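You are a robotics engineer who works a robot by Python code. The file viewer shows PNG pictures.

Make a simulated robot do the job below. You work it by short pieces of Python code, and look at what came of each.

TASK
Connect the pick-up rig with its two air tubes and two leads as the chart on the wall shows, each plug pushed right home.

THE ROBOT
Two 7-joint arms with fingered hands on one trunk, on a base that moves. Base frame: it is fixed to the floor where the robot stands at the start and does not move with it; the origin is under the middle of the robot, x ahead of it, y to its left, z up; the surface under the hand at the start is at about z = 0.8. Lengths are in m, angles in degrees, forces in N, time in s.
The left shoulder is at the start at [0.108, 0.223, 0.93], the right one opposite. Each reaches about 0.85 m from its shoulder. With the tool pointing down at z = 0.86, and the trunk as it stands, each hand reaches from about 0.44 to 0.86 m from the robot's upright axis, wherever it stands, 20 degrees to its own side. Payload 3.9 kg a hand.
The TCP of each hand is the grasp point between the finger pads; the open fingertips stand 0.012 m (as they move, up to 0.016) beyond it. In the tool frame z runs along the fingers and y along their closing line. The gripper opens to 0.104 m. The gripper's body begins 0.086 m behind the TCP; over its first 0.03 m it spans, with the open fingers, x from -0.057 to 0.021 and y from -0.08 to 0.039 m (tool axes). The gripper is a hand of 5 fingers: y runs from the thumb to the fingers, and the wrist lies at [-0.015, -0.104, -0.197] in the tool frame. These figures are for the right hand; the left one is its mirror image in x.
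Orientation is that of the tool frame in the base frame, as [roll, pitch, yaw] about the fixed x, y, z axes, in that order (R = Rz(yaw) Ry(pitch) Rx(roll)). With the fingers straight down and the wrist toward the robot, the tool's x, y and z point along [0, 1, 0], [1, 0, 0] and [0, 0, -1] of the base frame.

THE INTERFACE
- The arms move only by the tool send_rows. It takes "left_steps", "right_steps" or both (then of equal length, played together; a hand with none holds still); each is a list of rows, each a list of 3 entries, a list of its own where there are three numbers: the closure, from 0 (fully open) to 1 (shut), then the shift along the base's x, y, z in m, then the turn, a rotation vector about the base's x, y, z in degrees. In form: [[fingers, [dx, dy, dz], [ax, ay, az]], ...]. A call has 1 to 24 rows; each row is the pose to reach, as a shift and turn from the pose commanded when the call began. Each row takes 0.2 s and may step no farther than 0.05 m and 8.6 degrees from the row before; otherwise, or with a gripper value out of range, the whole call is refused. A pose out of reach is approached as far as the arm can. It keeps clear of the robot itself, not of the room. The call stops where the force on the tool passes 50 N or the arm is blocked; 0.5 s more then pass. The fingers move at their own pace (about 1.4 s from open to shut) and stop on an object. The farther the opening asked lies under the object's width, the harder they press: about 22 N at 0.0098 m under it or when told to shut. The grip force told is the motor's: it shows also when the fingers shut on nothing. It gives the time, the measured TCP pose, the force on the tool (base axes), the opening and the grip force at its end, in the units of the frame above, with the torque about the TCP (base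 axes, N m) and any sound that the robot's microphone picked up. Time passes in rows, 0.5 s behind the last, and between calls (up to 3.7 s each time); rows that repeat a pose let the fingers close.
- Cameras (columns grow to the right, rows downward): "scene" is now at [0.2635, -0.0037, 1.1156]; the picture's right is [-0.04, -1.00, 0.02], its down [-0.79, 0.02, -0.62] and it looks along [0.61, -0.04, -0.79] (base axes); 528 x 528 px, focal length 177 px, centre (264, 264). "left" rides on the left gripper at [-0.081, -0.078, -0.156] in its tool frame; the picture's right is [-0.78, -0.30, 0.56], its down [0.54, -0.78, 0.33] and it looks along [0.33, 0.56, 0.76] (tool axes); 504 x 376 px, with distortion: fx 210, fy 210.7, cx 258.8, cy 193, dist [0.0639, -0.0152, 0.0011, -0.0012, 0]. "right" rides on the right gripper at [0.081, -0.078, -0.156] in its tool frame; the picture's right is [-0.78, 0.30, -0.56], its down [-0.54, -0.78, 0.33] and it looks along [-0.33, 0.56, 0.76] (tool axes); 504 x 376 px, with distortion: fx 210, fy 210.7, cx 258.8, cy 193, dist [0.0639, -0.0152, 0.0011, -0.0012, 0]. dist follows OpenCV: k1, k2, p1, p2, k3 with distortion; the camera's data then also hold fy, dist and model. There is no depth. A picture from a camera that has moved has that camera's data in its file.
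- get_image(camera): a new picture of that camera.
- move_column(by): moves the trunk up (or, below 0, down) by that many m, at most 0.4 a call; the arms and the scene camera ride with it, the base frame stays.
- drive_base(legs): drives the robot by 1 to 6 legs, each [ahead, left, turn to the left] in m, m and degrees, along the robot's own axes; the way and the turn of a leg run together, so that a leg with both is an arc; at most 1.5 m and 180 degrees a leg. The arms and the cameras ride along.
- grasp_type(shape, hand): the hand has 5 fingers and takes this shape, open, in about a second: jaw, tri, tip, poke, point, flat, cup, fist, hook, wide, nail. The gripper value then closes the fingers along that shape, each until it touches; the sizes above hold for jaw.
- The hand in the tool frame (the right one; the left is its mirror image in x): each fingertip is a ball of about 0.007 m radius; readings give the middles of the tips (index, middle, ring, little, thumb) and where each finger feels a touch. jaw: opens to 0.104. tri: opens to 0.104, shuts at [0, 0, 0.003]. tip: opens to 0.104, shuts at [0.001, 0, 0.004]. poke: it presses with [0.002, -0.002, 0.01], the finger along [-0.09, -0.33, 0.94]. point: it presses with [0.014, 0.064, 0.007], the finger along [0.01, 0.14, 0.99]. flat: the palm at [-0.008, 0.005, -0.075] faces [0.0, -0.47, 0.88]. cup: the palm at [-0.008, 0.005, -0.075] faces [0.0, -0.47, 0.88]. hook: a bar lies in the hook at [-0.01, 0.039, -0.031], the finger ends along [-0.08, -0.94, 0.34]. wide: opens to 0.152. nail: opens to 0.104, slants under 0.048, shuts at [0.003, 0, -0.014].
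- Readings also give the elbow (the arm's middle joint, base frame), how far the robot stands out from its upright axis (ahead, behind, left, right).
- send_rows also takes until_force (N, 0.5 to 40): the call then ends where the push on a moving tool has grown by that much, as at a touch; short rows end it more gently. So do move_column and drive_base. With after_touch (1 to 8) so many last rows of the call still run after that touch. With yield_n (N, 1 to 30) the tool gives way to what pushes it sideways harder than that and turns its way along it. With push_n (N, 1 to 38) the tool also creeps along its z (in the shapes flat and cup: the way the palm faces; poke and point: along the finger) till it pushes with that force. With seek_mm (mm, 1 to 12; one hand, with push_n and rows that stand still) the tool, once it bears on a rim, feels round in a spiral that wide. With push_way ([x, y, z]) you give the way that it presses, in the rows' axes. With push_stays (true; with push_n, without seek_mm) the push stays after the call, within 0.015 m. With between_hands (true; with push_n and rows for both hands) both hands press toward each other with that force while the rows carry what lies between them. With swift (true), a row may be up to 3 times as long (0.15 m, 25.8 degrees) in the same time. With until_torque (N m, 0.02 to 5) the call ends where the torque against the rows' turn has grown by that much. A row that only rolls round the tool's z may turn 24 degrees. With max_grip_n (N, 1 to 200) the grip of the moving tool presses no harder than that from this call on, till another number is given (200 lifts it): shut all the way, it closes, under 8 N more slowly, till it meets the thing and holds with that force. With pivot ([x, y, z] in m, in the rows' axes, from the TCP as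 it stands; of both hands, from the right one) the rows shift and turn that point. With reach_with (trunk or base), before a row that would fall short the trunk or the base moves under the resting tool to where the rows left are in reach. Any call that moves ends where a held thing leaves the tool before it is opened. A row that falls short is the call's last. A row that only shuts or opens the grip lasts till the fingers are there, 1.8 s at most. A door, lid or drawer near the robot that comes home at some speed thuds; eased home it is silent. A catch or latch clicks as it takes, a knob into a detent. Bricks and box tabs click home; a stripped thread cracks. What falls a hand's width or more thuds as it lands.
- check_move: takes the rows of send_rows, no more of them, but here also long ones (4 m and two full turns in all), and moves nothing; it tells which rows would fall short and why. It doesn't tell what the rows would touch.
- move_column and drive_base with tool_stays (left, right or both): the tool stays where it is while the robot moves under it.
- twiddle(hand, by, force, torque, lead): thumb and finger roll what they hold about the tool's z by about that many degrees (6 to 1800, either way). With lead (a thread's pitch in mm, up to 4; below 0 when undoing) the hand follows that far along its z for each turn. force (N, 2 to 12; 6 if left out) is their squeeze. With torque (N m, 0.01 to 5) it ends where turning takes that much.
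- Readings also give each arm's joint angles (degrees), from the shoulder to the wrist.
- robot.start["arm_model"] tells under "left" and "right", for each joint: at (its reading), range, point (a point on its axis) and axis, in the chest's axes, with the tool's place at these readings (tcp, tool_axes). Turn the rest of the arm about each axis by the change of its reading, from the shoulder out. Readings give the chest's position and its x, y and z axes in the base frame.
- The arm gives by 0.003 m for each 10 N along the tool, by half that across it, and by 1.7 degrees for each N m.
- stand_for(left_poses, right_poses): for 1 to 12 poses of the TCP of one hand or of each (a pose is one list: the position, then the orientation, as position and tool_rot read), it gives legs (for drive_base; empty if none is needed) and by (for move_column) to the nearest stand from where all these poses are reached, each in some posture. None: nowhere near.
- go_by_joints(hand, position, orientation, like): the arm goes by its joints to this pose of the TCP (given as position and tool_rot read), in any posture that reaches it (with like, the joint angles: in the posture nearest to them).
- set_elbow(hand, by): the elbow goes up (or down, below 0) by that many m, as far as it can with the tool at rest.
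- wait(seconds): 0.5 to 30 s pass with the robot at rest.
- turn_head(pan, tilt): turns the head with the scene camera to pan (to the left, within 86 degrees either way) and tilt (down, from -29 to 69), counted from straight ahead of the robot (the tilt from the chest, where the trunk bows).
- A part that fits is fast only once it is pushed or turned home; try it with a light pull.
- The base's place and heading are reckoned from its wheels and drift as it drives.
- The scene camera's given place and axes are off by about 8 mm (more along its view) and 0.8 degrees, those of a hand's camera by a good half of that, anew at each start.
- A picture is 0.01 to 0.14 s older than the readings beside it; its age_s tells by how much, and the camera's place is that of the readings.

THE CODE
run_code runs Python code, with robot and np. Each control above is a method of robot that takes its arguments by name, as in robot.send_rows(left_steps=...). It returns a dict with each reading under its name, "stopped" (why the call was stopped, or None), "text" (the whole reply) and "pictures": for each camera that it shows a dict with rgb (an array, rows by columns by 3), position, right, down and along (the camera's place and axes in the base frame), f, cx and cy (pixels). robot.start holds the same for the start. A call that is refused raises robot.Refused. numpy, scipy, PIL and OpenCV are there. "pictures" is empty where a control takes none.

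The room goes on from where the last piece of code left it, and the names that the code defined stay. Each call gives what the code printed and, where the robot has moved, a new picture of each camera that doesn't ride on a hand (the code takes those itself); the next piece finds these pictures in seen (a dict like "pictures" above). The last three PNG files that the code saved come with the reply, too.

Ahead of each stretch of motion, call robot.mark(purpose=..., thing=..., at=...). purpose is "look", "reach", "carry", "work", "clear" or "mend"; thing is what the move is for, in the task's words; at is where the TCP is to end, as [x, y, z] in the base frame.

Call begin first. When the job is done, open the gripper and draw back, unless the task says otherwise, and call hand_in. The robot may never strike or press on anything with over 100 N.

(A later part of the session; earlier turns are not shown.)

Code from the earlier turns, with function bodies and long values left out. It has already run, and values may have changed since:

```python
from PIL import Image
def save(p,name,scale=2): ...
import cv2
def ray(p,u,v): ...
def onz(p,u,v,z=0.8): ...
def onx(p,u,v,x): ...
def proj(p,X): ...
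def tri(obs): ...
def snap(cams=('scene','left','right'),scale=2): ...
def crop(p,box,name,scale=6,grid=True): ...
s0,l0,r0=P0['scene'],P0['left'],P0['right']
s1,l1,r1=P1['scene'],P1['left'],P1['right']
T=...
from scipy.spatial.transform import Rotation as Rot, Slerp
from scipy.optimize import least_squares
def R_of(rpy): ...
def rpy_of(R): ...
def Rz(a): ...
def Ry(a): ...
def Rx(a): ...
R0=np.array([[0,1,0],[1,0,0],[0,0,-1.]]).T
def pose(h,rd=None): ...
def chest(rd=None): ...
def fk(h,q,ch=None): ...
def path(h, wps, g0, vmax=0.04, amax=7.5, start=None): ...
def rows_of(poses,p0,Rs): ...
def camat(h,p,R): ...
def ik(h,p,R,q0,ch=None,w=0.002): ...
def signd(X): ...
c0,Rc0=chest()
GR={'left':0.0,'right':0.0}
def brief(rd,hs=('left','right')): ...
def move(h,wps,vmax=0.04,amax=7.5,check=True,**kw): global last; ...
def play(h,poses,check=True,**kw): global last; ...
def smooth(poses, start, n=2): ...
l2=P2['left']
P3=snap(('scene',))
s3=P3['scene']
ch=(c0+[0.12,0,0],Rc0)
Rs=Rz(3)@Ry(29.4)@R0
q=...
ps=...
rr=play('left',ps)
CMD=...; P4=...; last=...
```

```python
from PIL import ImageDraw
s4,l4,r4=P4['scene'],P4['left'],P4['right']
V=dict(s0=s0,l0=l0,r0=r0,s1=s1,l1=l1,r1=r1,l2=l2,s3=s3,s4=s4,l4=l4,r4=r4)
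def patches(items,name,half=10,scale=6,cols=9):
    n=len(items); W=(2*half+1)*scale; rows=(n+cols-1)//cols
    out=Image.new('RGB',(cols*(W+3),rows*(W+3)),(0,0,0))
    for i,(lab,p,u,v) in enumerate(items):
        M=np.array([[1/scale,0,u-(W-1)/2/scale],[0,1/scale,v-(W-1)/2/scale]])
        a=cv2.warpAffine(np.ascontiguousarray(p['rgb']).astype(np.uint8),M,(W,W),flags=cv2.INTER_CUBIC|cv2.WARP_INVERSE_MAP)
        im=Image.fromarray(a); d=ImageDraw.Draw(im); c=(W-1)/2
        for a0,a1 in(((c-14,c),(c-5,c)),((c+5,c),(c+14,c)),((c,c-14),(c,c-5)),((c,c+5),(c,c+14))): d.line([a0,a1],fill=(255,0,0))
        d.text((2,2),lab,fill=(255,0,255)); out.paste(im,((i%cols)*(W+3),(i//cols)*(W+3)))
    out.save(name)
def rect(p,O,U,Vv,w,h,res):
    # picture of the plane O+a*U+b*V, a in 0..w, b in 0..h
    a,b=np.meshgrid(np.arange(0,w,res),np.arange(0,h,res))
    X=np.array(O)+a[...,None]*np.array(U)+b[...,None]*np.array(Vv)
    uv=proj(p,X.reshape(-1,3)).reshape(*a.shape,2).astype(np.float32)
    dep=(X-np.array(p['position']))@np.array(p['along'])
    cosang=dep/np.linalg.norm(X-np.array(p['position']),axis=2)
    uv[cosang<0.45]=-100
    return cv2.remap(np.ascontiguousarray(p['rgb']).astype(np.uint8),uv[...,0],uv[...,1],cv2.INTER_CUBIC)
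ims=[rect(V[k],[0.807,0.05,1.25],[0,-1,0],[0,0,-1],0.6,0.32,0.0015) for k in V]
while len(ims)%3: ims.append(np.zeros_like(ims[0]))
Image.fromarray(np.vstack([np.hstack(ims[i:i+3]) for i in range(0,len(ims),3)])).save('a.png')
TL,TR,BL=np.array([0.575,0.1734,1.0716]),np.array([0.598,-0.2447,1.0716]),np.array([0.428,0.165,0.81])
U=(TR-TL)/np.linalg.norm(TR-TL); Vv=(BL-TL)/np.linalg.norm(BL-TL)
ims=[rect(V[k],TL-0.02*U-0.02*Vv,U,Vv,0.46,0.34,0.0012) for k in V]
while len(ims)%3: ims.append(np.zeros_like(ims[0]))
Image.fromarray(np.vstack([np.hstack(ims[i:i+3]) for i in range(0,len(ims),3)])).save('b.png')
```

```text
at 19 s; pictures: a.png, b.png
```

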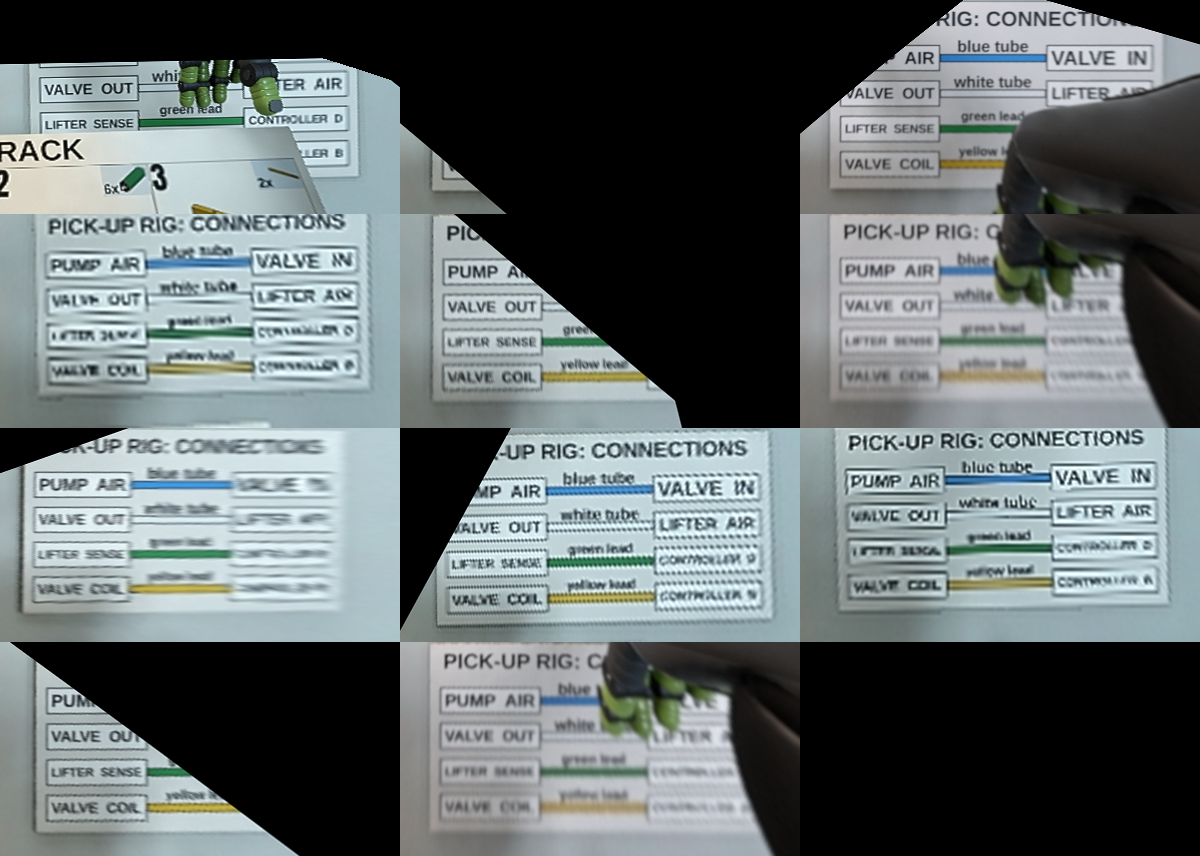

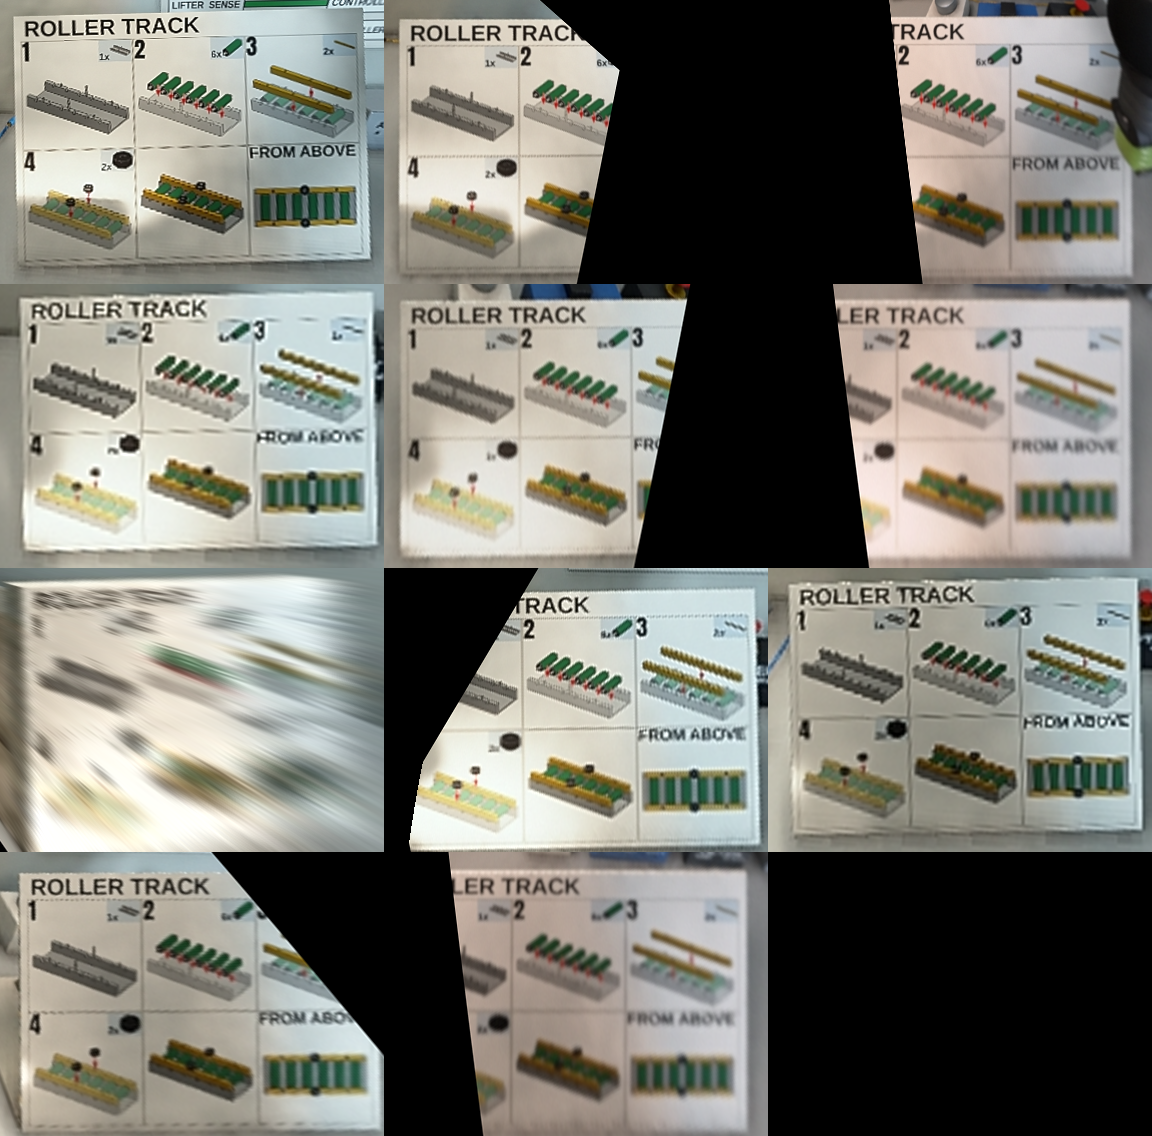

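```python
def gray(a): return cv2.cvtColor(a,cv2.COLOR_RGB2GRAY).astype(np.float32)
hand_mask={}
ml=np.zeros((376,504),np.uint8); cv2.fillPoly(ml,[np.array([(0,215),(30,215),(130,160),(185,132),(215,135),(265,160),(265,190),(240,200),(260,245),(295,270),(308,315),(280,320),(230,300),(180,280),(160,320),(110,376),(0,376)])],1)
mr=np.zeros((376,504),np.uint8); cv2.fillPoly(mr,[np.array([(504,220),(400,172),(350,142),(320,143),(262,168),(262,195),(295,215),(270,250),(235,280),(220,325),(250,328),(300,305),(350,290),(380,340),(410,376),(504,376)])],1)
hand_mask={'l':ml,'r':mr}
def rectm(k,p,O,U,Vv,w,h,res):
    im=rect(p,O,U,Vv,w,h,res)
    q=dict(p); m=np.ones(p['rgb'].shape[:2],np.uint8)
    if k[0] in hand_mask: m=1-hand_mask[k[0]]
    m[:2]=0;m[-2:]=0;m[:,:2]=0;m[:,-2:]=0
    q['rgb']=np.repeat(m[...,None]*255,3,2)
    return im,rect(q,O,U,Vv,w,h,res)[...,0]>250
def match(refim,refm,im,m,pt,half=14,sr=14,thr=0.8):
    x,y=int(pt[0]),int(pt[1]); H,W=refim.shape
    if x-half<0 or y-half<0 or x+half>=W or y+half>=H or not refm[y-half:y+half+1,x-half:x+half+1].all(): return None
    t=refim[y-half:y+half+1,x-half:x+half+1]
    x0,y0=max(0,x-half-sr),max(0,y-half-sr)
    S=im[y0:y+half+sr+1,x0:x+half+sr+1]
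    c=cv2.matchTemplate(S,t,cv2.TM_CCOEFF_NORMED); _,mx,_,(i,j)=cv2.minMaxLoc(c)
    if mx<thr or i in(0,c.shape[1]-1) or j in(0,c.shape[0]-1): return None
    if not m[y0+j:y0+j+2*half+1,x0+i:x0+i+2*half+1].all(): return None
    di=0.5*(c[j,i-1]-c[j,i+1])/(c[j,i-1]-2*c[j,i]+c[j,i+1]); dj=0.5*(c[j-1,i]-c[j+1,i])/(c[j-1,i]-2*c[j,i]+c[j+1,i])
    return np.array([x0+i+di+half,y0+j+dj+half]),mx
CORR={'s':np.zeros(6),'l':np.zeros(6),'r':np.zeros(6)}
STANCE={k:0 for k in V}; STANCE.update(s4=1,l4=1,r4=1)
DRIFT={0:np.zeros(3),1:np.zeros(3)}
def corr(p,c,dr=(0,0,0),dv=None):
    Rc=np.array([p['right'],p['down'],p['along']],float).T
    u_,_,v_=np.linalg.svd(Rc); Rc=u_@v_
    pos=np.array(p['position'])+Rc@c[:3]; Rc=Rc@Rot.from_rotvec(c[3:6]).as_matrix()
    if dv is not None: pos=pos+dv[:3]; Rc=Rot.from_rotvec(dv[3:]).as_matrix()@Rc
    D=Rot.from_rotvec([0,0,dr[2]]).as_matrix(); o=np.array([0.6,-0.1,0])
    pos=D@(pos-o)+o+[dr[0],dr[1],0]; Rc=D@Rc
    q=dict(p); q.update(position=pos,right=Rc[:,0],down=Rc[:,1],along=Rc[:,2]); return q
def cv_(k): return corr(V[k],CORR[k[0]],DRIFT[STANCE[k]])
def tracks(name,refk,keys,O,U,Vv,w,h,res,npts=60,sr=14,roi=None):
    O,U,Vv=map(np.array,(O,U,Vv))
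    R_={k:rectm(k,cv_(k),O,U,Vv,w,h,res) for k in keys}
    G={k:cv2.GaussianBlur(gray(R_[k][0]),(0,0),1.2) for k in keys}
    msk=R_[refk][1].astype(np.uint8)
    if roi is not None:
        mm=np.zeros_like(msk); mm[roi[1]:roi[3],roi[0]:roi[2]]=1; msk&=mm
    f=cv2.goodFeaturesToTrack(G[refk],npts,0.05,16,mask=msk,blockSize=13)[:,0]
    out={}
    for i,pt in enumerate(f):
        ob=[]
        for k in keys:
            m=match(G[refk],R_[refk][1],G[k],R_[k][1],pt,sr=sr)
            if m is None: continue
            X=O+m[0][0]*res*U+m[0][1]*res*Vv
            ob.append((k,*proj(cv_(k),X)[0]))
        if len(ob)>=3: out[f'{name}{i}']=ob
    return out
def ba(TR_,verbose=True):
    names=list(TR_); keys=sorted({k for n in names for k,_,_ in TR_[n]}); st=sorted(DRIFT)[1:]
    X0=np.array([tri([(cv_(k),u,v) for k,u,v in TR_[n]])[0] for n in names])
    idx={k:np.array([i for i,n in enumerate(names) for kk,_,_ in TR_[n] if kk==k]) for k in keys}
    uv={k:np.array([(u,v) for n in names for kk,u,v in TR_[n] if kk==k]) for k in keys}
    nc=18+3*len(st)+6*len(keys)
    sig=np.r_[[0.006,0.006,0.01],[0.012]*3,[0.004]*3,[0.007]*3,[0.004]*3,[0.007]*3,np.tile([0.005,0.005,0.008],len(st)),np.tile([0.0005]*3+[0.0012]*3,len(keys))]
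    def unpack(x):
        C=dict(zip('slr',(x[:18]*sig[:18]).reshape(3,6))); y=x[:nc]*sig
        D={0:np.zeros(3)}; D.update({s:y[18+3*i:21+3*i] for i,s in enumerate(st)})
        DV=dict(zip(keys,y[18+3*len(st):].reshape(-1,6))); return C,D,DV,X0+x[nc:].reshape(-1,3)*0.003
    def f(x):
        C,D,DV,X=unpack(x); r=[x[:nc]]
        for k in keys:
            e=(proj(corr(V[k],C[k[0]],D[STANCE[k]],DV[k]),X[idx[k]])-uv[k]).ravel()/0.35
            r.append(np.sign(e)*np.sqrt(2*2.25*np.log1p(e*e/4.5)))
        return np.concatenate(r)
    from scipy.sparse import lil_matrix
    m=len(f(np.zeros(nc+X0.size))); S=lil_matrix((m,nc+X0.size),dtype=int); S[np.arange(nc),np.arange(nc)]=1; row=nc
    for j,k in enumerate(keys):
        n=2*len(idx[k]); c0_='slr'.index(k[0])*6; S[row:row+n,c0_:c0_+6]=1; b=18+3*len(st)+6*j; S[row:row+n,b:b+6]=1
        if STANCE[k]: b=18+3*st.index(STANCE[k]); S[row:row+n,b:b+3]=1
        for a,i in enumerate(idx[k]): S[row+2*a:row+2*a+2,nc+3*i:nc+3*i+3]=1
        row+=n
    from scipy.optimize._numdiff import approx_derivative, group_columns
    S=S.tocsr(); grp=group_columns(S)
    x=np.zeros(nc+X0.size); x[:18]=np.r_[CORR['s'],CORR['l'],CORR['r']]/sig[:18]
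    for i,s in enumerate(st): x[18+3*i:21+3*i]=DRIFT[s]/sig[18+3*i:21+3*i]
    lam=1e-2; r=f(x)
    for it in range(40):
        J=approx_derivative(f,x,method='2-point',abs_step=1e-5,sparsity=(S,grp)).toarray(); H=J.T@J; g=J.T@r
        while lam<1e7:
            dx=-np.linalg.solve(H+lam*np.eye(len(x)),g); r2=f(x+dx)
            if r2@r2<r@r: break
            lam*=5
        else: break
        imp=r@r-r2@r2; x=x+dx; r=r2; lam/=5
        if imp<0.02: break
    C,D,DV,X=unpack(x); cov=np.linalg.inv(H+1e-9*np.eye(len(x)))
    CORR.update(C); DRIFT.update(D)
    if verbose:
        sd=np.sqrt(np.diag(cov)[:18])*sig[:18]
        for i,c in enumerate('slr'): print(c,C[c][:3]*1000,np.degrees(C[c][3:]),'sd',(sd[6*i:6*i+3]*1000).round(1))
        print({s:(D[s][:2]*1000).round(1).tolist()+[round(np.degrees(D[s][2]),2)] for s in D})
        for k in keys:
            e=proj(corr(V[k],C[k[0]],D[STANCE[k]],DV[k]),X[idx[k]])-uv[k]
            print(k,len(e),'med',np.median(np.linalg.norm(e,axis=1)).round(2),(DV[k][:3]*1000).round(1),np.degrees(DV[k][3:]).round(2))
    return dict(zip(names,X))
keys=[k for k in V if k!='l2']
for it in range(2):
    TRK={}
    TRK.update(tracks('sg','s0',keys,TL-0.02*U-0.02*Vv,U,Vv,0.46,0.34,0.0012,70,roi=(30,25,350,250)))
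    TRK.update(tracks('ch','r0',list(V),[0.807,0.05,1.28],[0,-1,0],[0,0,-1],0.6,0.35,0.0015,40,sr=16))
    TRK.update(tracks('ci','l2',list(V),[0.807,0.05,1.28],[0,-1,0],[0,0,-1],0.6,0.35,0.0015,40,sr=16))
    nm={id(v):k for k,v in V.items()}
    for n,o in T.items(): TRK[n]=[(nm[id(p)],u,v) for p,u,v in o]
    PT=ba(TRK,verbose=it==1)
for n in T: print(n,PT[n])
A=np.array([v for n,v in PT.items() if n[:2] in('ch','ci')]); print('wall',np.linalg.lstsq(np.c_[np.ones(len(A)),A[:,1],A[:,2]-1.1],A[:,0],rcond=None)[0],len(A))
A=np.array([v for n,v in PT.items() if n[:2]=='sg']); print('sign',np.linalg.lstsq(np.c_[np.ones(len(A)),A[:,1],A[:,2]-1.0],A[:,0],rcond=None)[0],len(A))
```

```text
s [-2.1014  9.3715  4.1259] [-0.3302 -0.9589  0.7124] sd [0.6 0.9 0.8]
l [-2.8252  6.4666  4.4131] [-0.1552  0.0852 -0.1924] sd [0.7 0.8 0.8]
r [-3.6217  0.4857  5.2679] [ 0.1293 -0.1471 -0.4403] sd [0.9 0.9 0.8]
{0: [0.0, 0.0, np.float64(0.0)], 1: [0.9, 0.7, np.float64(0.12)]}
l0 33 med 0.11 [ 0.5 -0.4  0.6] [-0.07 -0.11  0.01]
l1 73 med 0.12 [-0.1  0.3  0. ] [0.07 0.01 0.01]
l2 62 med 0.06 [-0.1 -0.3 -0.2] [-0.02  0.01 -0.03]
l4 68 med 0.07 [-0.2  0.4 -0.4] [0.07 0.03 0.01]
r0 89 med 0.09 [-0.5  0.2  0.3] [ 0.01 -0.02 -0.01]
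r1 99 med 0.1 [-0.   0.2 -0. ] [ 0.03  0.08 -0.  ]
r4 86 med 0.1 [ 0.5 -0.3 -0.4] [-0.04 -0.06  0.03]
s0 83 med 0.09 [-0.   0.3 -0.1] [ 0.01 -0.04  0.01]
s1 130 med 0.1 [ 0.1 -0.2 -0. ] [ 0.    0.04 -0.01]
s3 101 med 0.1 [ 0.  -0.1  0.1] [-0.01 -0.02  0.04]
s4 112 med 0.09 [-0.3 -0.1  0.1] [-0.01  0.03 -0.03]
signTL [0.5726 0.1811 1.0649]
signTR [ 0.5986 -0.2373  1.0651]
signBL [0.423  0.1716 0.8034]
signBR [ 0.4482 -0.2468  0.8066]
chartBL [0.8113 0.0092 0.9588]
yellowL [0.7819 0.2555 0.8096]
yellowR [ 0.7817 -0.3019  0.8245]
greenR [0.3687 0.0016 0.8075]
greenL [0.3718 0.4683 0.8043]
whiteL [ 0.3798 -0.2125  0.8074]
blueN [0.4102 0.3669 0.8058]
blueF [0.7585 0.3624 0.8049]
pumpcyl [0.7099 0.0473 0.9155]
red [ 0.7054 -0.2734  0.9305]
valveBL [ 0.728  -0.0336  0.8781]
ctrlTBL [ 0.7647 -0.3624  0.8909]
ctrlTFR [ 0.6764 -0.5684  0.8832]
ctrlBFR [ 0.6697 -0.5653  0.806 ]
wall [ 0.8078 -0.0091 -0.0031] 62
sign [ 0.5445 -0.064   0.5775] 59
at 19 s; pictures: none, as the robot has not moved
```

```python
STAND0={n:PT[n].copy() for n in('signTL','signTR','signBL','signBR')}
Rs=Rz(3.66)@Ry(30)@R0
G0=np.array([0.561,-0.030,1.0217])
pre=G0-0.095*Rs[:,2]
robot.mark(purpose="reach",thing="card stand in front of the rig",at=G0.tolist())
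ps=smooth(path('right',[(pre+[0.005,-0.01,0.05],Rs,0.3),(pre,Rs,0.4)],0,start=CMD['right']),CMD['right'])
ps+=path('right',[(G0,Rs,0.4)],0.4,vmax=0.025,start=(pre,Rs))
rr=play('right',ps)
CUR=1
def snapc(cams=('scene','left','right'),scale=2,tag=None):
    out={}
    for c in cams:
        p=robot.get_image(camera=c)['pictures'][c]
        if tag is not None: V[c[0]+tag]=p; STANCE[c[0]+tag]=CUR
        # corrected for the mount, in the robot's present (odometry) frame
        out[c]=corr(p,CORR[c[0]]); 
        if scale: save(p,c+'.png',scale)
    return out
P=snapc(('left','right'),tag='5')
```

```text
right p [0.5613, -0.0302, 1.0194] rot [-150.0, 0.0, 94.0] F [0.4, 0.2, 0.0] T [0.01, -0.02, -0.02] w 0.0627 ff 0.1 q [97.7, -10.5, -93.9, 60.0, -88.1, 85.9, -113.6]
t 22.5 stopped None {"right joints allow a turn about the tool's z of": [30.0, -50.0]}
at 23 s; pictures: scene, left.png, right.png
```

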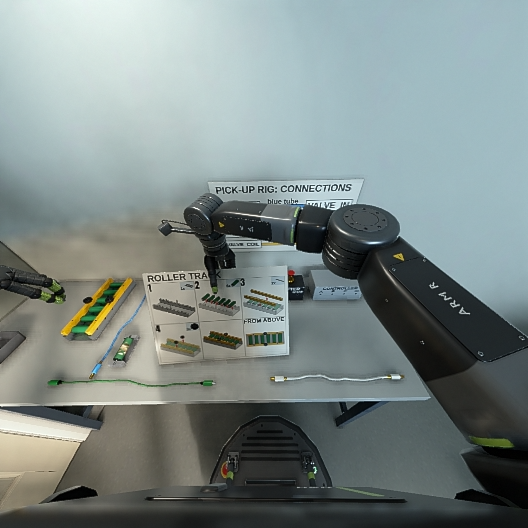

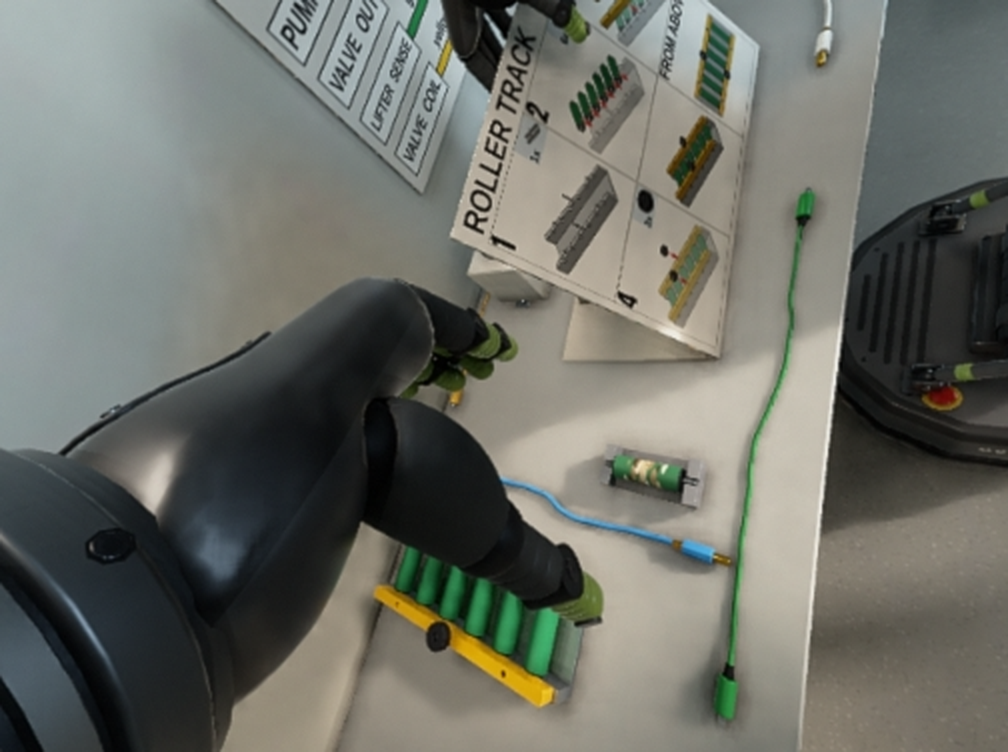

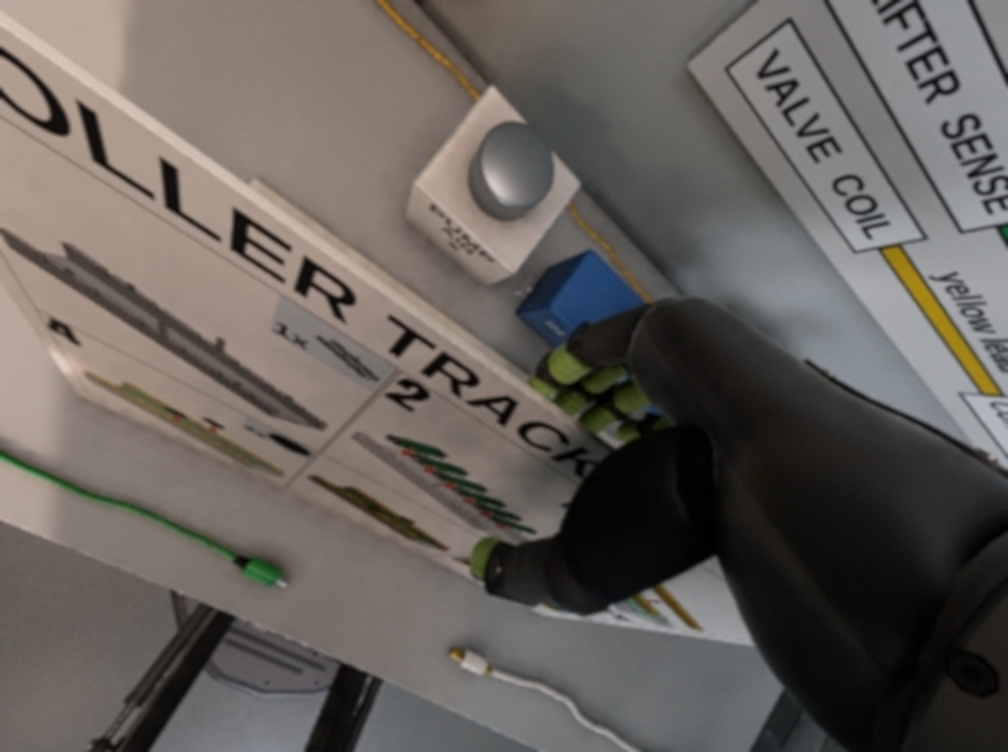

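```python
def grip(h,g,n=1,**kw):
    global last
    last=robot.send_rows(**{h+'_steps':[[g,[0,0,0],[0,0,0]]]*n},**kw); GR[h]=g
    brief(last,(h,)); return last
grip('right',1.0,3)
print(last['right_fingertips'])
robot.mark(purpose="carry",thing="card stand, set aside",at=[0.56,-0.58,1.022])
p,R=CMD['right']
rr=move('right',[(p+[0,0,0.008],R,1.0)],vmax=0.002,until_force=10)
print(last['right_fingertips'])
P=snapc(('left','right'))
```

```text
right p [0.561, -0.0307, 1.0189] rot [-150.0, -0.1, 94.1] F [-0.9, -0.8, -0.3] T [0.1, 0.02, 0.08] w 0.0 ff 21.5 q [97.6, -10.3, -93.9, 60.3, -88.2, 85.7, -113.6]
t 25.6 stopped None {'left_mean force': [0.04, -0.04, -0.08], 'right_mean force': [-0.19, 0.06, 0.03], 'right_touch': [[0.0061, -0.0025, 0.0038], [-0.0111, -0.0017, 0.003], [-0.0278, -0.0019, 0.0006], [-0.0423, -0.0038, -0.0117], [-0.0006, -0.0048, 0.0023]], "right joints allow a turn about the tool's z of": [30.0, -50.0]}
[[0.0061, 0.0021, 0.0042], [-0.0119, 0.003, 0.0035], [-0.0283, 0.0018, 0.0013], [-0.0424, 0.0014, -0.0119], [-0.0001, -0.0098, 0.0023]]
right p [0.5634, -0.0319, 1.0303] rot [-150.1, -0.1, 93.8] F [0.7, 0.6, -2.3] T [0.06, -0.08, 0.05] w 0.0 ff 22.1 q [98.5, -10.4, -93.3, 59.8, -87.6, 86.6, -113.9]
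t 26.9 stopped None {'right_touch': [[0.0071, -0.0008, 0.0039], [-0.011, -0.0024, 0.0029], [-0.027, -0.004, 0.001], None, [0.0001, -0.0055, 0.0023]], "right joints allow a turn about the tool's z of": [30.0, -50.0]}
[[0.0067, 0.003, 0.0046], [-0.0105, 0.0022, 0.0036], [-0.0283, 0.0018, 0.0013], [-0.0413, 0.0009, -0.0134], [-0.0001, -0.0098, 0.0023]]
at 27 s; pictures: scene, left.png, right.png
```

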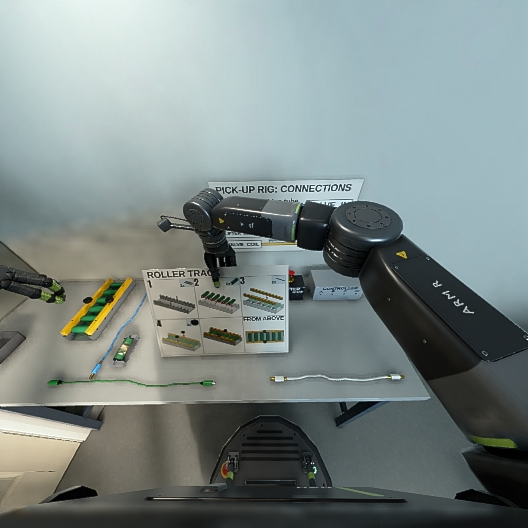

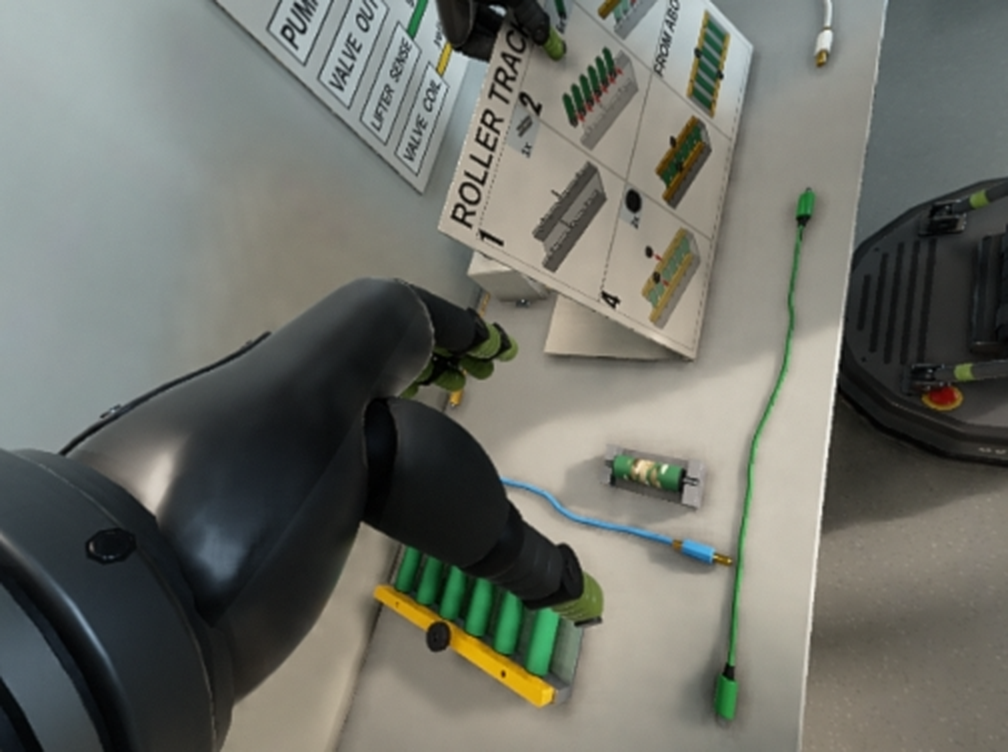

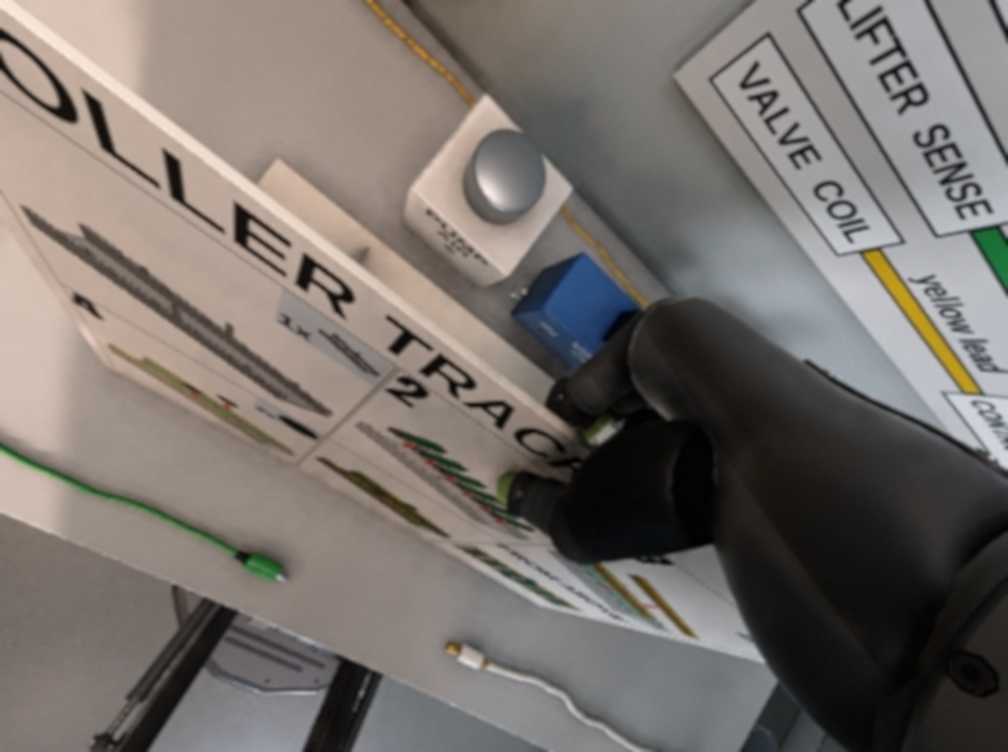

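```python
# stand model in its own frame: origin at the middle of the bottom front edge, x to the back
O0=np.array([0.4345,-0.038,0.803]); RS0=Rz(3.66)
SM=dict(TL=(0.151,0.21,0.262),TR=(0.151,-0.21,0.262),BL=(0,0.21,0),BR=(0,-0.21,0))
for n in SM: print(n,O0+RS0@SM[n],PT['sign'+n])
print('base back left',RS0.T@(onz(cv_('l4'),281.5,180,0.803)-O0),RS0.T@(onz(cv_('l2'),256,250,0.803)-O0),'right',RS0.T@(onz(cv_('l2'),333,200,0.803)-O0))
SM['KL']=(0.19,0.21,0); SM['KR']=(0.19,-0.21,0)
def fit_stand(obs,x0=None):
    def f(x):
        R=Rot.from_rotvec(x[3:]).as_matrix()
        return np.concatenate([proj(p,x[:3]+R@SM[n])[0]-(u,v) for n,p,u,v in obs])
    s=least_squares(f,np.r_[O0,0,0,0.06] if x0 is None else x0); R=Rot.from_rotvec(s.x[3:]).as_matrix()
    print('O',s.x[:3],'rpy',rpy_of(R),'res',s.fun.round(1))
    for n in SM: print(' ',n,s.x[:3]+R@SM[n])
    return s.x
sc=corr(seen['scene'],CORR['s'])
xs=fit_stand([('TL',P['left'],219.5,114),('BL',P['left'],347.5,179.5),('KL',P['left'],272.5,176.5),('BR',P['left'],377,22),('KL',P['right'],138,80),('TL',sc,141.5,269.5),('TR',sc,287.5,264.5),('BR',sc,289,352.5),('BL',sc,162,357)])
print('tableFR',onz(sc,429.5,397.5,0.8),onz(cv_('s1'),467,385,0.8),'BR',onz(sc,363,281,0.8))
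print('white',[onz(sc,u,v,0.804) for u,v in[(279,378.5),(300,378),(318,375.5),(345,379),(395,376.5)]])
print('ctrl',onz(sc,312,299.5,0.8),onz(sc,359,299,0.8))
```

```text
TL [0.5718 0.1812 1.065 ] [0.5726 0.1811 1.0649]
TR [ 0.5986 -0.2379  1.065 ] [ 0.5986 -0.2373  1.0651]
BL [0.4211 0.1716 0.803 ] [0.423  0.1716 0.8034]
BR [ 0.4479 -0.2476  0.803 ] [ 0.4482 -0.2468  0.8066]
base back left [0.1904 0.2101 0.    ] [0.1964 0.1755 0.    ] right [ 0.1918 -0.2084  0.    ]
O [ 0.4488 -0.0353  0.8055] rpy [-0.8139 -4.4914  1.2547] res [-0.9  0.1 -0.1  0.3 -0.6 -0.9 -0.5  0.7  0.2  1.5 -0.9  0.6  0.5 -0.1 -0.9 -0.1 -0.6 -0. ]
  TL [0.5743 0.1812 1.0755]
  TR [ 0.5831 -0.2386  1.0814]
  BL [0.4444 0.1747 0.8025]
  BR [ 0.4532 -0.2452  0.8084]
  KL [0.6338 0.1788 0.8174]
  KR [ 0.6425 -0.2411  0.8233]
tableFR [ 0.3313 -0.628   0.8   ] [ 0.3304 -0.6277  0.8   ] BR [ 0.7763 -0.6299  0.8   ]
white [array([ 0.3793, -0.2104,  0.804 ]), array([ 0.3802, -0.2736,  0.804 ]), array([ 0.3864, -0.3291,  0.804 ]), array([ 0.3767, -0.4072,  0.804 ]), array([ 0.3822, -0.5585,  0.804 ])]
ctrl [ 0.6732 -0.3704  0.8   ] [ 0.6728 -0.5696  0.8   ]
at 27 s; pictures: none, as the robot has not moved
```

```python
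def ease(p0,p1,R0_,R1_,g0,g1,n):
    rv=Rot.from_matrix(R1_@R0_.T).as_rotvec(); out=[]
    for k in range(1,n+1):
        t=k/n; f=0.5*t+0.5*(3*t*t-2*t**3) if n<4 else 0.25*t+0.75*(3*t*t-2*t**3)
        out.append((np.array(p0)+(np.array(p1)-np.array(p0))*f,Rot.from_rotvec(rv*f).as_matrix()@R0_,g0+(g1-g0)*t))
    return out
p,R=CMD['right']
tgt=np.array([0.543,-0.552,p[2]+0.001])
ps=ease(p,tgt,R,R,1,1,22)
ps=[(np.array([p[0]+(tgt[0]-p[0])*min(1,(i+1)/7),a[1],a[2]]),b,g) for i,(a,b,g) in enumerate(ps)]
rr=play('right',ps)
P=snapc(('left','right'))
```

```text
right p [0.5446, -0.553, 1.0322] rot [-149.7, 0.2, 93.7] F [-0.1, -0.1, -1.9] T [-0.02, -0.05, -0.02] w 0.0 ff 22.3 q [99.7, 66.0, -94.0, 95.2, -89.1, 87.5, -154.8]
t 31.7 stopped None {'right_touch': [[0.0075, -0.0015, 0.0038], [-0.0115, -0.0024, 0.0027], [-0.027, -0.0047, 0.0018], None, [0.0, -0.006, 0.0026]], "right joints allow a turn about the tool's z of": [120.0, -10.0]}
at 32 s; pictures: scene, left.png, right.png
```

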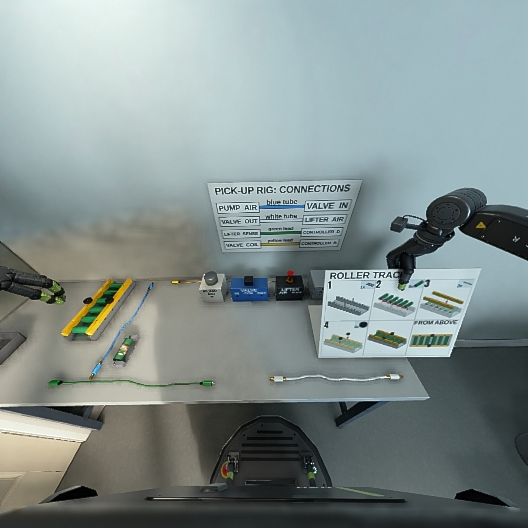

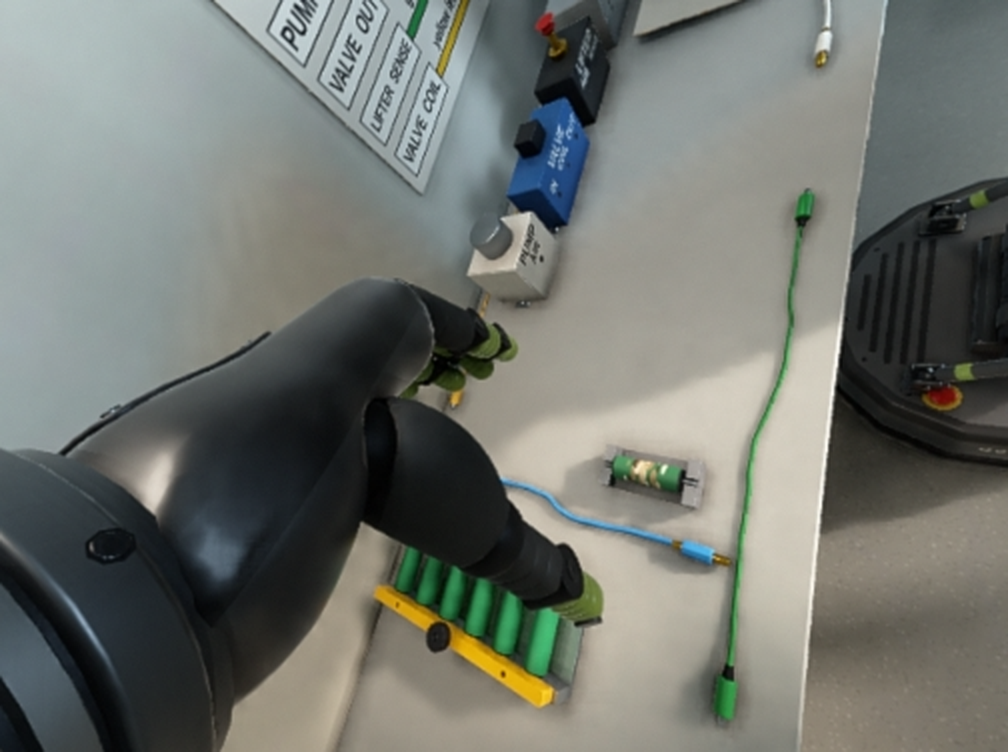

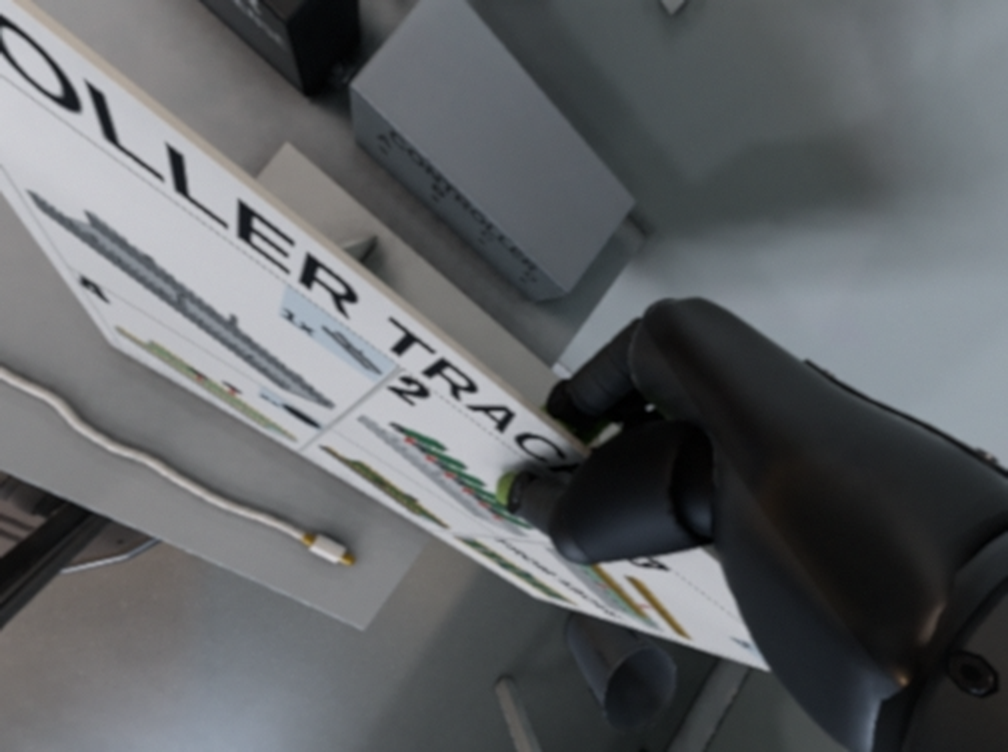

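```python
p,R=CMD['right']
rr=move('right',[(p+[0.006,0,-0.014],R,1.0)],vmax=0.003,until_force=4)
P=snapc(('right',))
sc=corr(robot.get_image(camera='scene')['pictures']['scene'],CORR['s'])
crop(sc,(280,240,500,410),'a.png',5)
```

```text
right p [0.5492, -0.5543, 1.0198] rot [-149.8, 0.0, 93.7] F [0.3, -0.8, 0.2] T [0.06, 0.04, 0.0] w 0.0 ff 22.2 q [98.1, 65.3, -94.4, 94.0, -89.7, 85.8, -155.4]
t 33.2 stopped None {'right_touch': [[0.0074, -0.0021, 0.0041], [-0.0101, -0.0033, 0.0033], [-0.028, -0.0049, -0.0003], None, [-0.0002, -0.0062, 0.0028]], "right joints allow a turn about the tool's z of": [120.0, -10.0]}
at 33 s; pictures: scene, right.png, a.png
```

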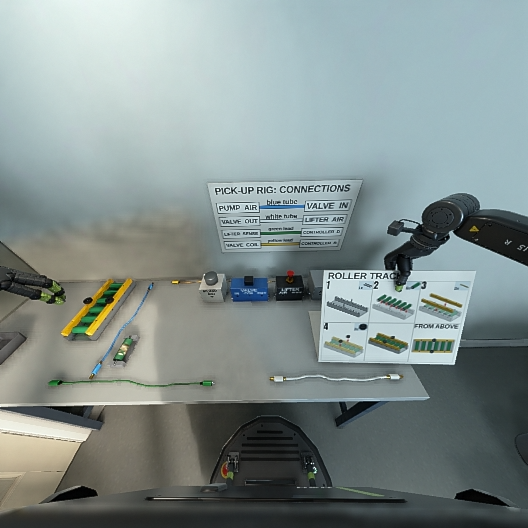

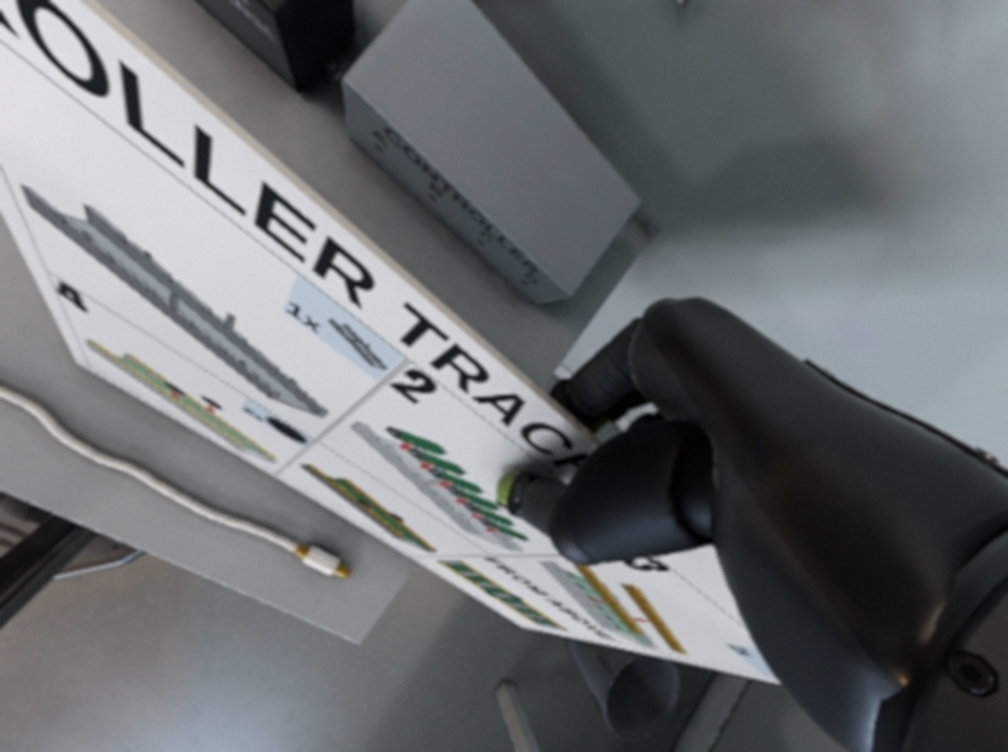

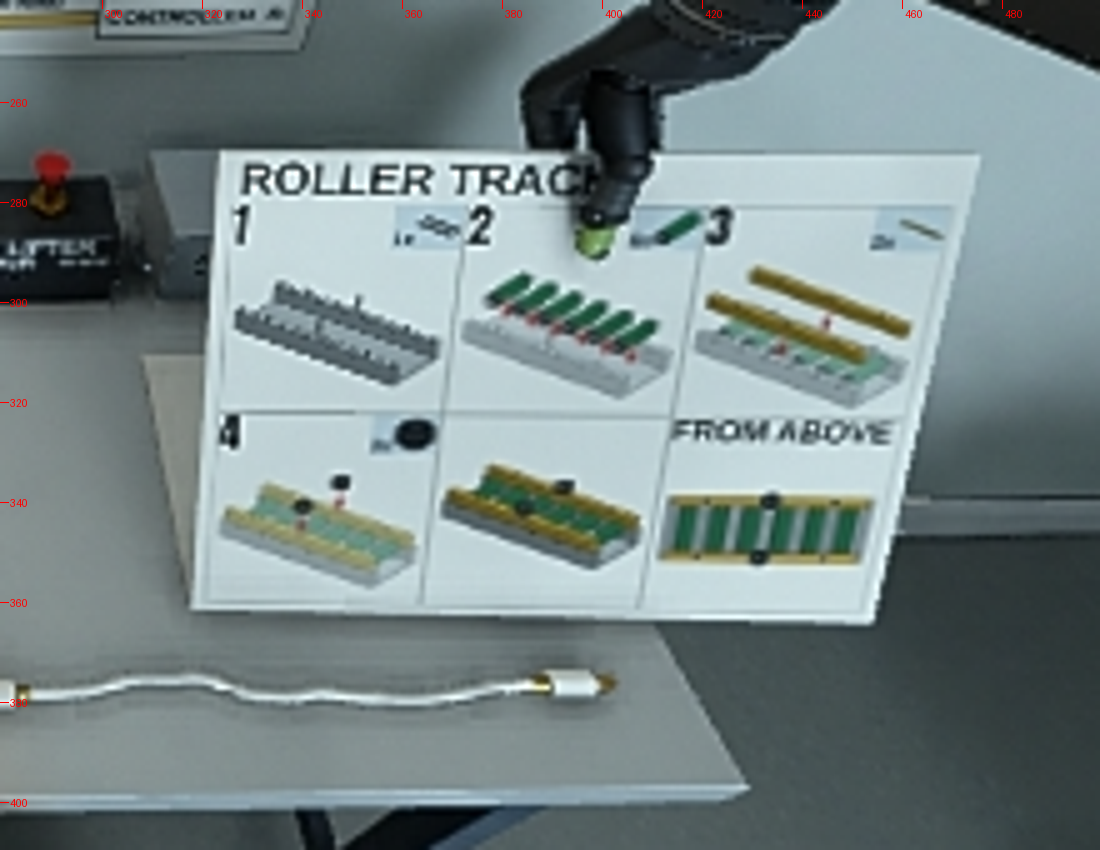

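```python
xs=fit_stand([('TL',sc,323.3,269.5),('TR',sc,475.3,270.5),('BL',sc,317.6,361.3),('BR',sc,454,364.3),('KL',sc,308,310.5)],np.r_[0.42,-0.56,0.803,0,0,0])
def avg(c,n=8,tag=None):
    ps=[robot.get_image(camera=c)['pictures'][c] for _ in range(n)]
    p=dict(ps[-1]); p['rgb']=np.mean([np.asarray(q['rgb'],np.float32) for q in ps],0)
    if tag is not None: V[c[0]+tag]=p; STANCE[c[0]+tag]=CUR
    q=corr(p,CORR[c[0]]); q['sd']=float(np.std([np.asarray(q_['rgb'],np.float32) for q_ in ps],0).mean()); return q
def rectf(p,O,U,Vv,w,h,res):
    a,b=np.meshgrid(np.arange(0,w,res),np.arange(0,h,res))
    X=np.array(O)+a[...,None]*np.array(U)+b[...,None]*np.array(Vv)
    uv=proj(p,X.reshape(-1,3)).reshape(*a.shape,2).astype(np.float32)
    dep=(X-np.array(p['position']))@np.array(p['along']); uv[dep/np.linalg.norm(X-np.array(p['position']),axis=2)<0.45]=-100
    return cv2.remap(np.ascontiguousarray(p['rgb']).astype(np.float32),uv[...,0],uv[...,1],cv2.INTER_CUBIC)
def face(p,x=0.671,y0=0.11,y1=-0.35,res=0.0004,gam=0.55,z0=0.9,z1=0.79):
    a=rectf(p,[x,y0,z0],[0,-1,0],[0,0,-1],y0-y1,z0-z1,res)
    im=Image.fromarray((255*np.clip(a/255,0,1)**gam).astype(np.uint8)); d=ImageDraw.Draw(im)
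    for y in np.arange(np.ceil(y1/0.02),y0/0.02)*0.02:
        u=(y0-y)/res; d.line([(u,0),(u,6)],fill=(255,0,0)); d.text((u-12,7),'%.2f'%y,fill=(255,0,0))
    for z in np.arange(np.ceil(z1/0.02),z0/0.02)*0.02:
        v=(z0-z)/res; d.line([(0,v),(6,v)],fill=(255,0,0)); d.text((8,v-5),'%.2f'%z,fill=(255,0,0))
    return np.array(im)
L=avg('left',8,'6'); S=avg('scene',8,'6'); print(L['sd'],S['sd'])
Image.fromarray(np.vstack([face(L),face(S),face(cv_('r5'))])).save('a.png')
```

```text
O [ 0.42   -0.5497  0.8042] rpy [-0.1966  0.2059 -1.8888] res [-0.  -0.   0.1 -0.4  0.  -0.  -0.3  0.3  0.3  0.2]
  TL [ 0.5788 -0.3439  1.0649]
  TR [ 0.565  -0.7637  1.0664]
  BL [ 0.427  -0.3398  0.8035]
  BR [ 0.4131 -0.7595  0.8049]
  KL [ 0.6168 -0.346   0.8028]
  KR [ 0.603  -0.7658  0.8042]
4.001235008239746 0.6899967193603516
at 33 s; pictures: a.png
```

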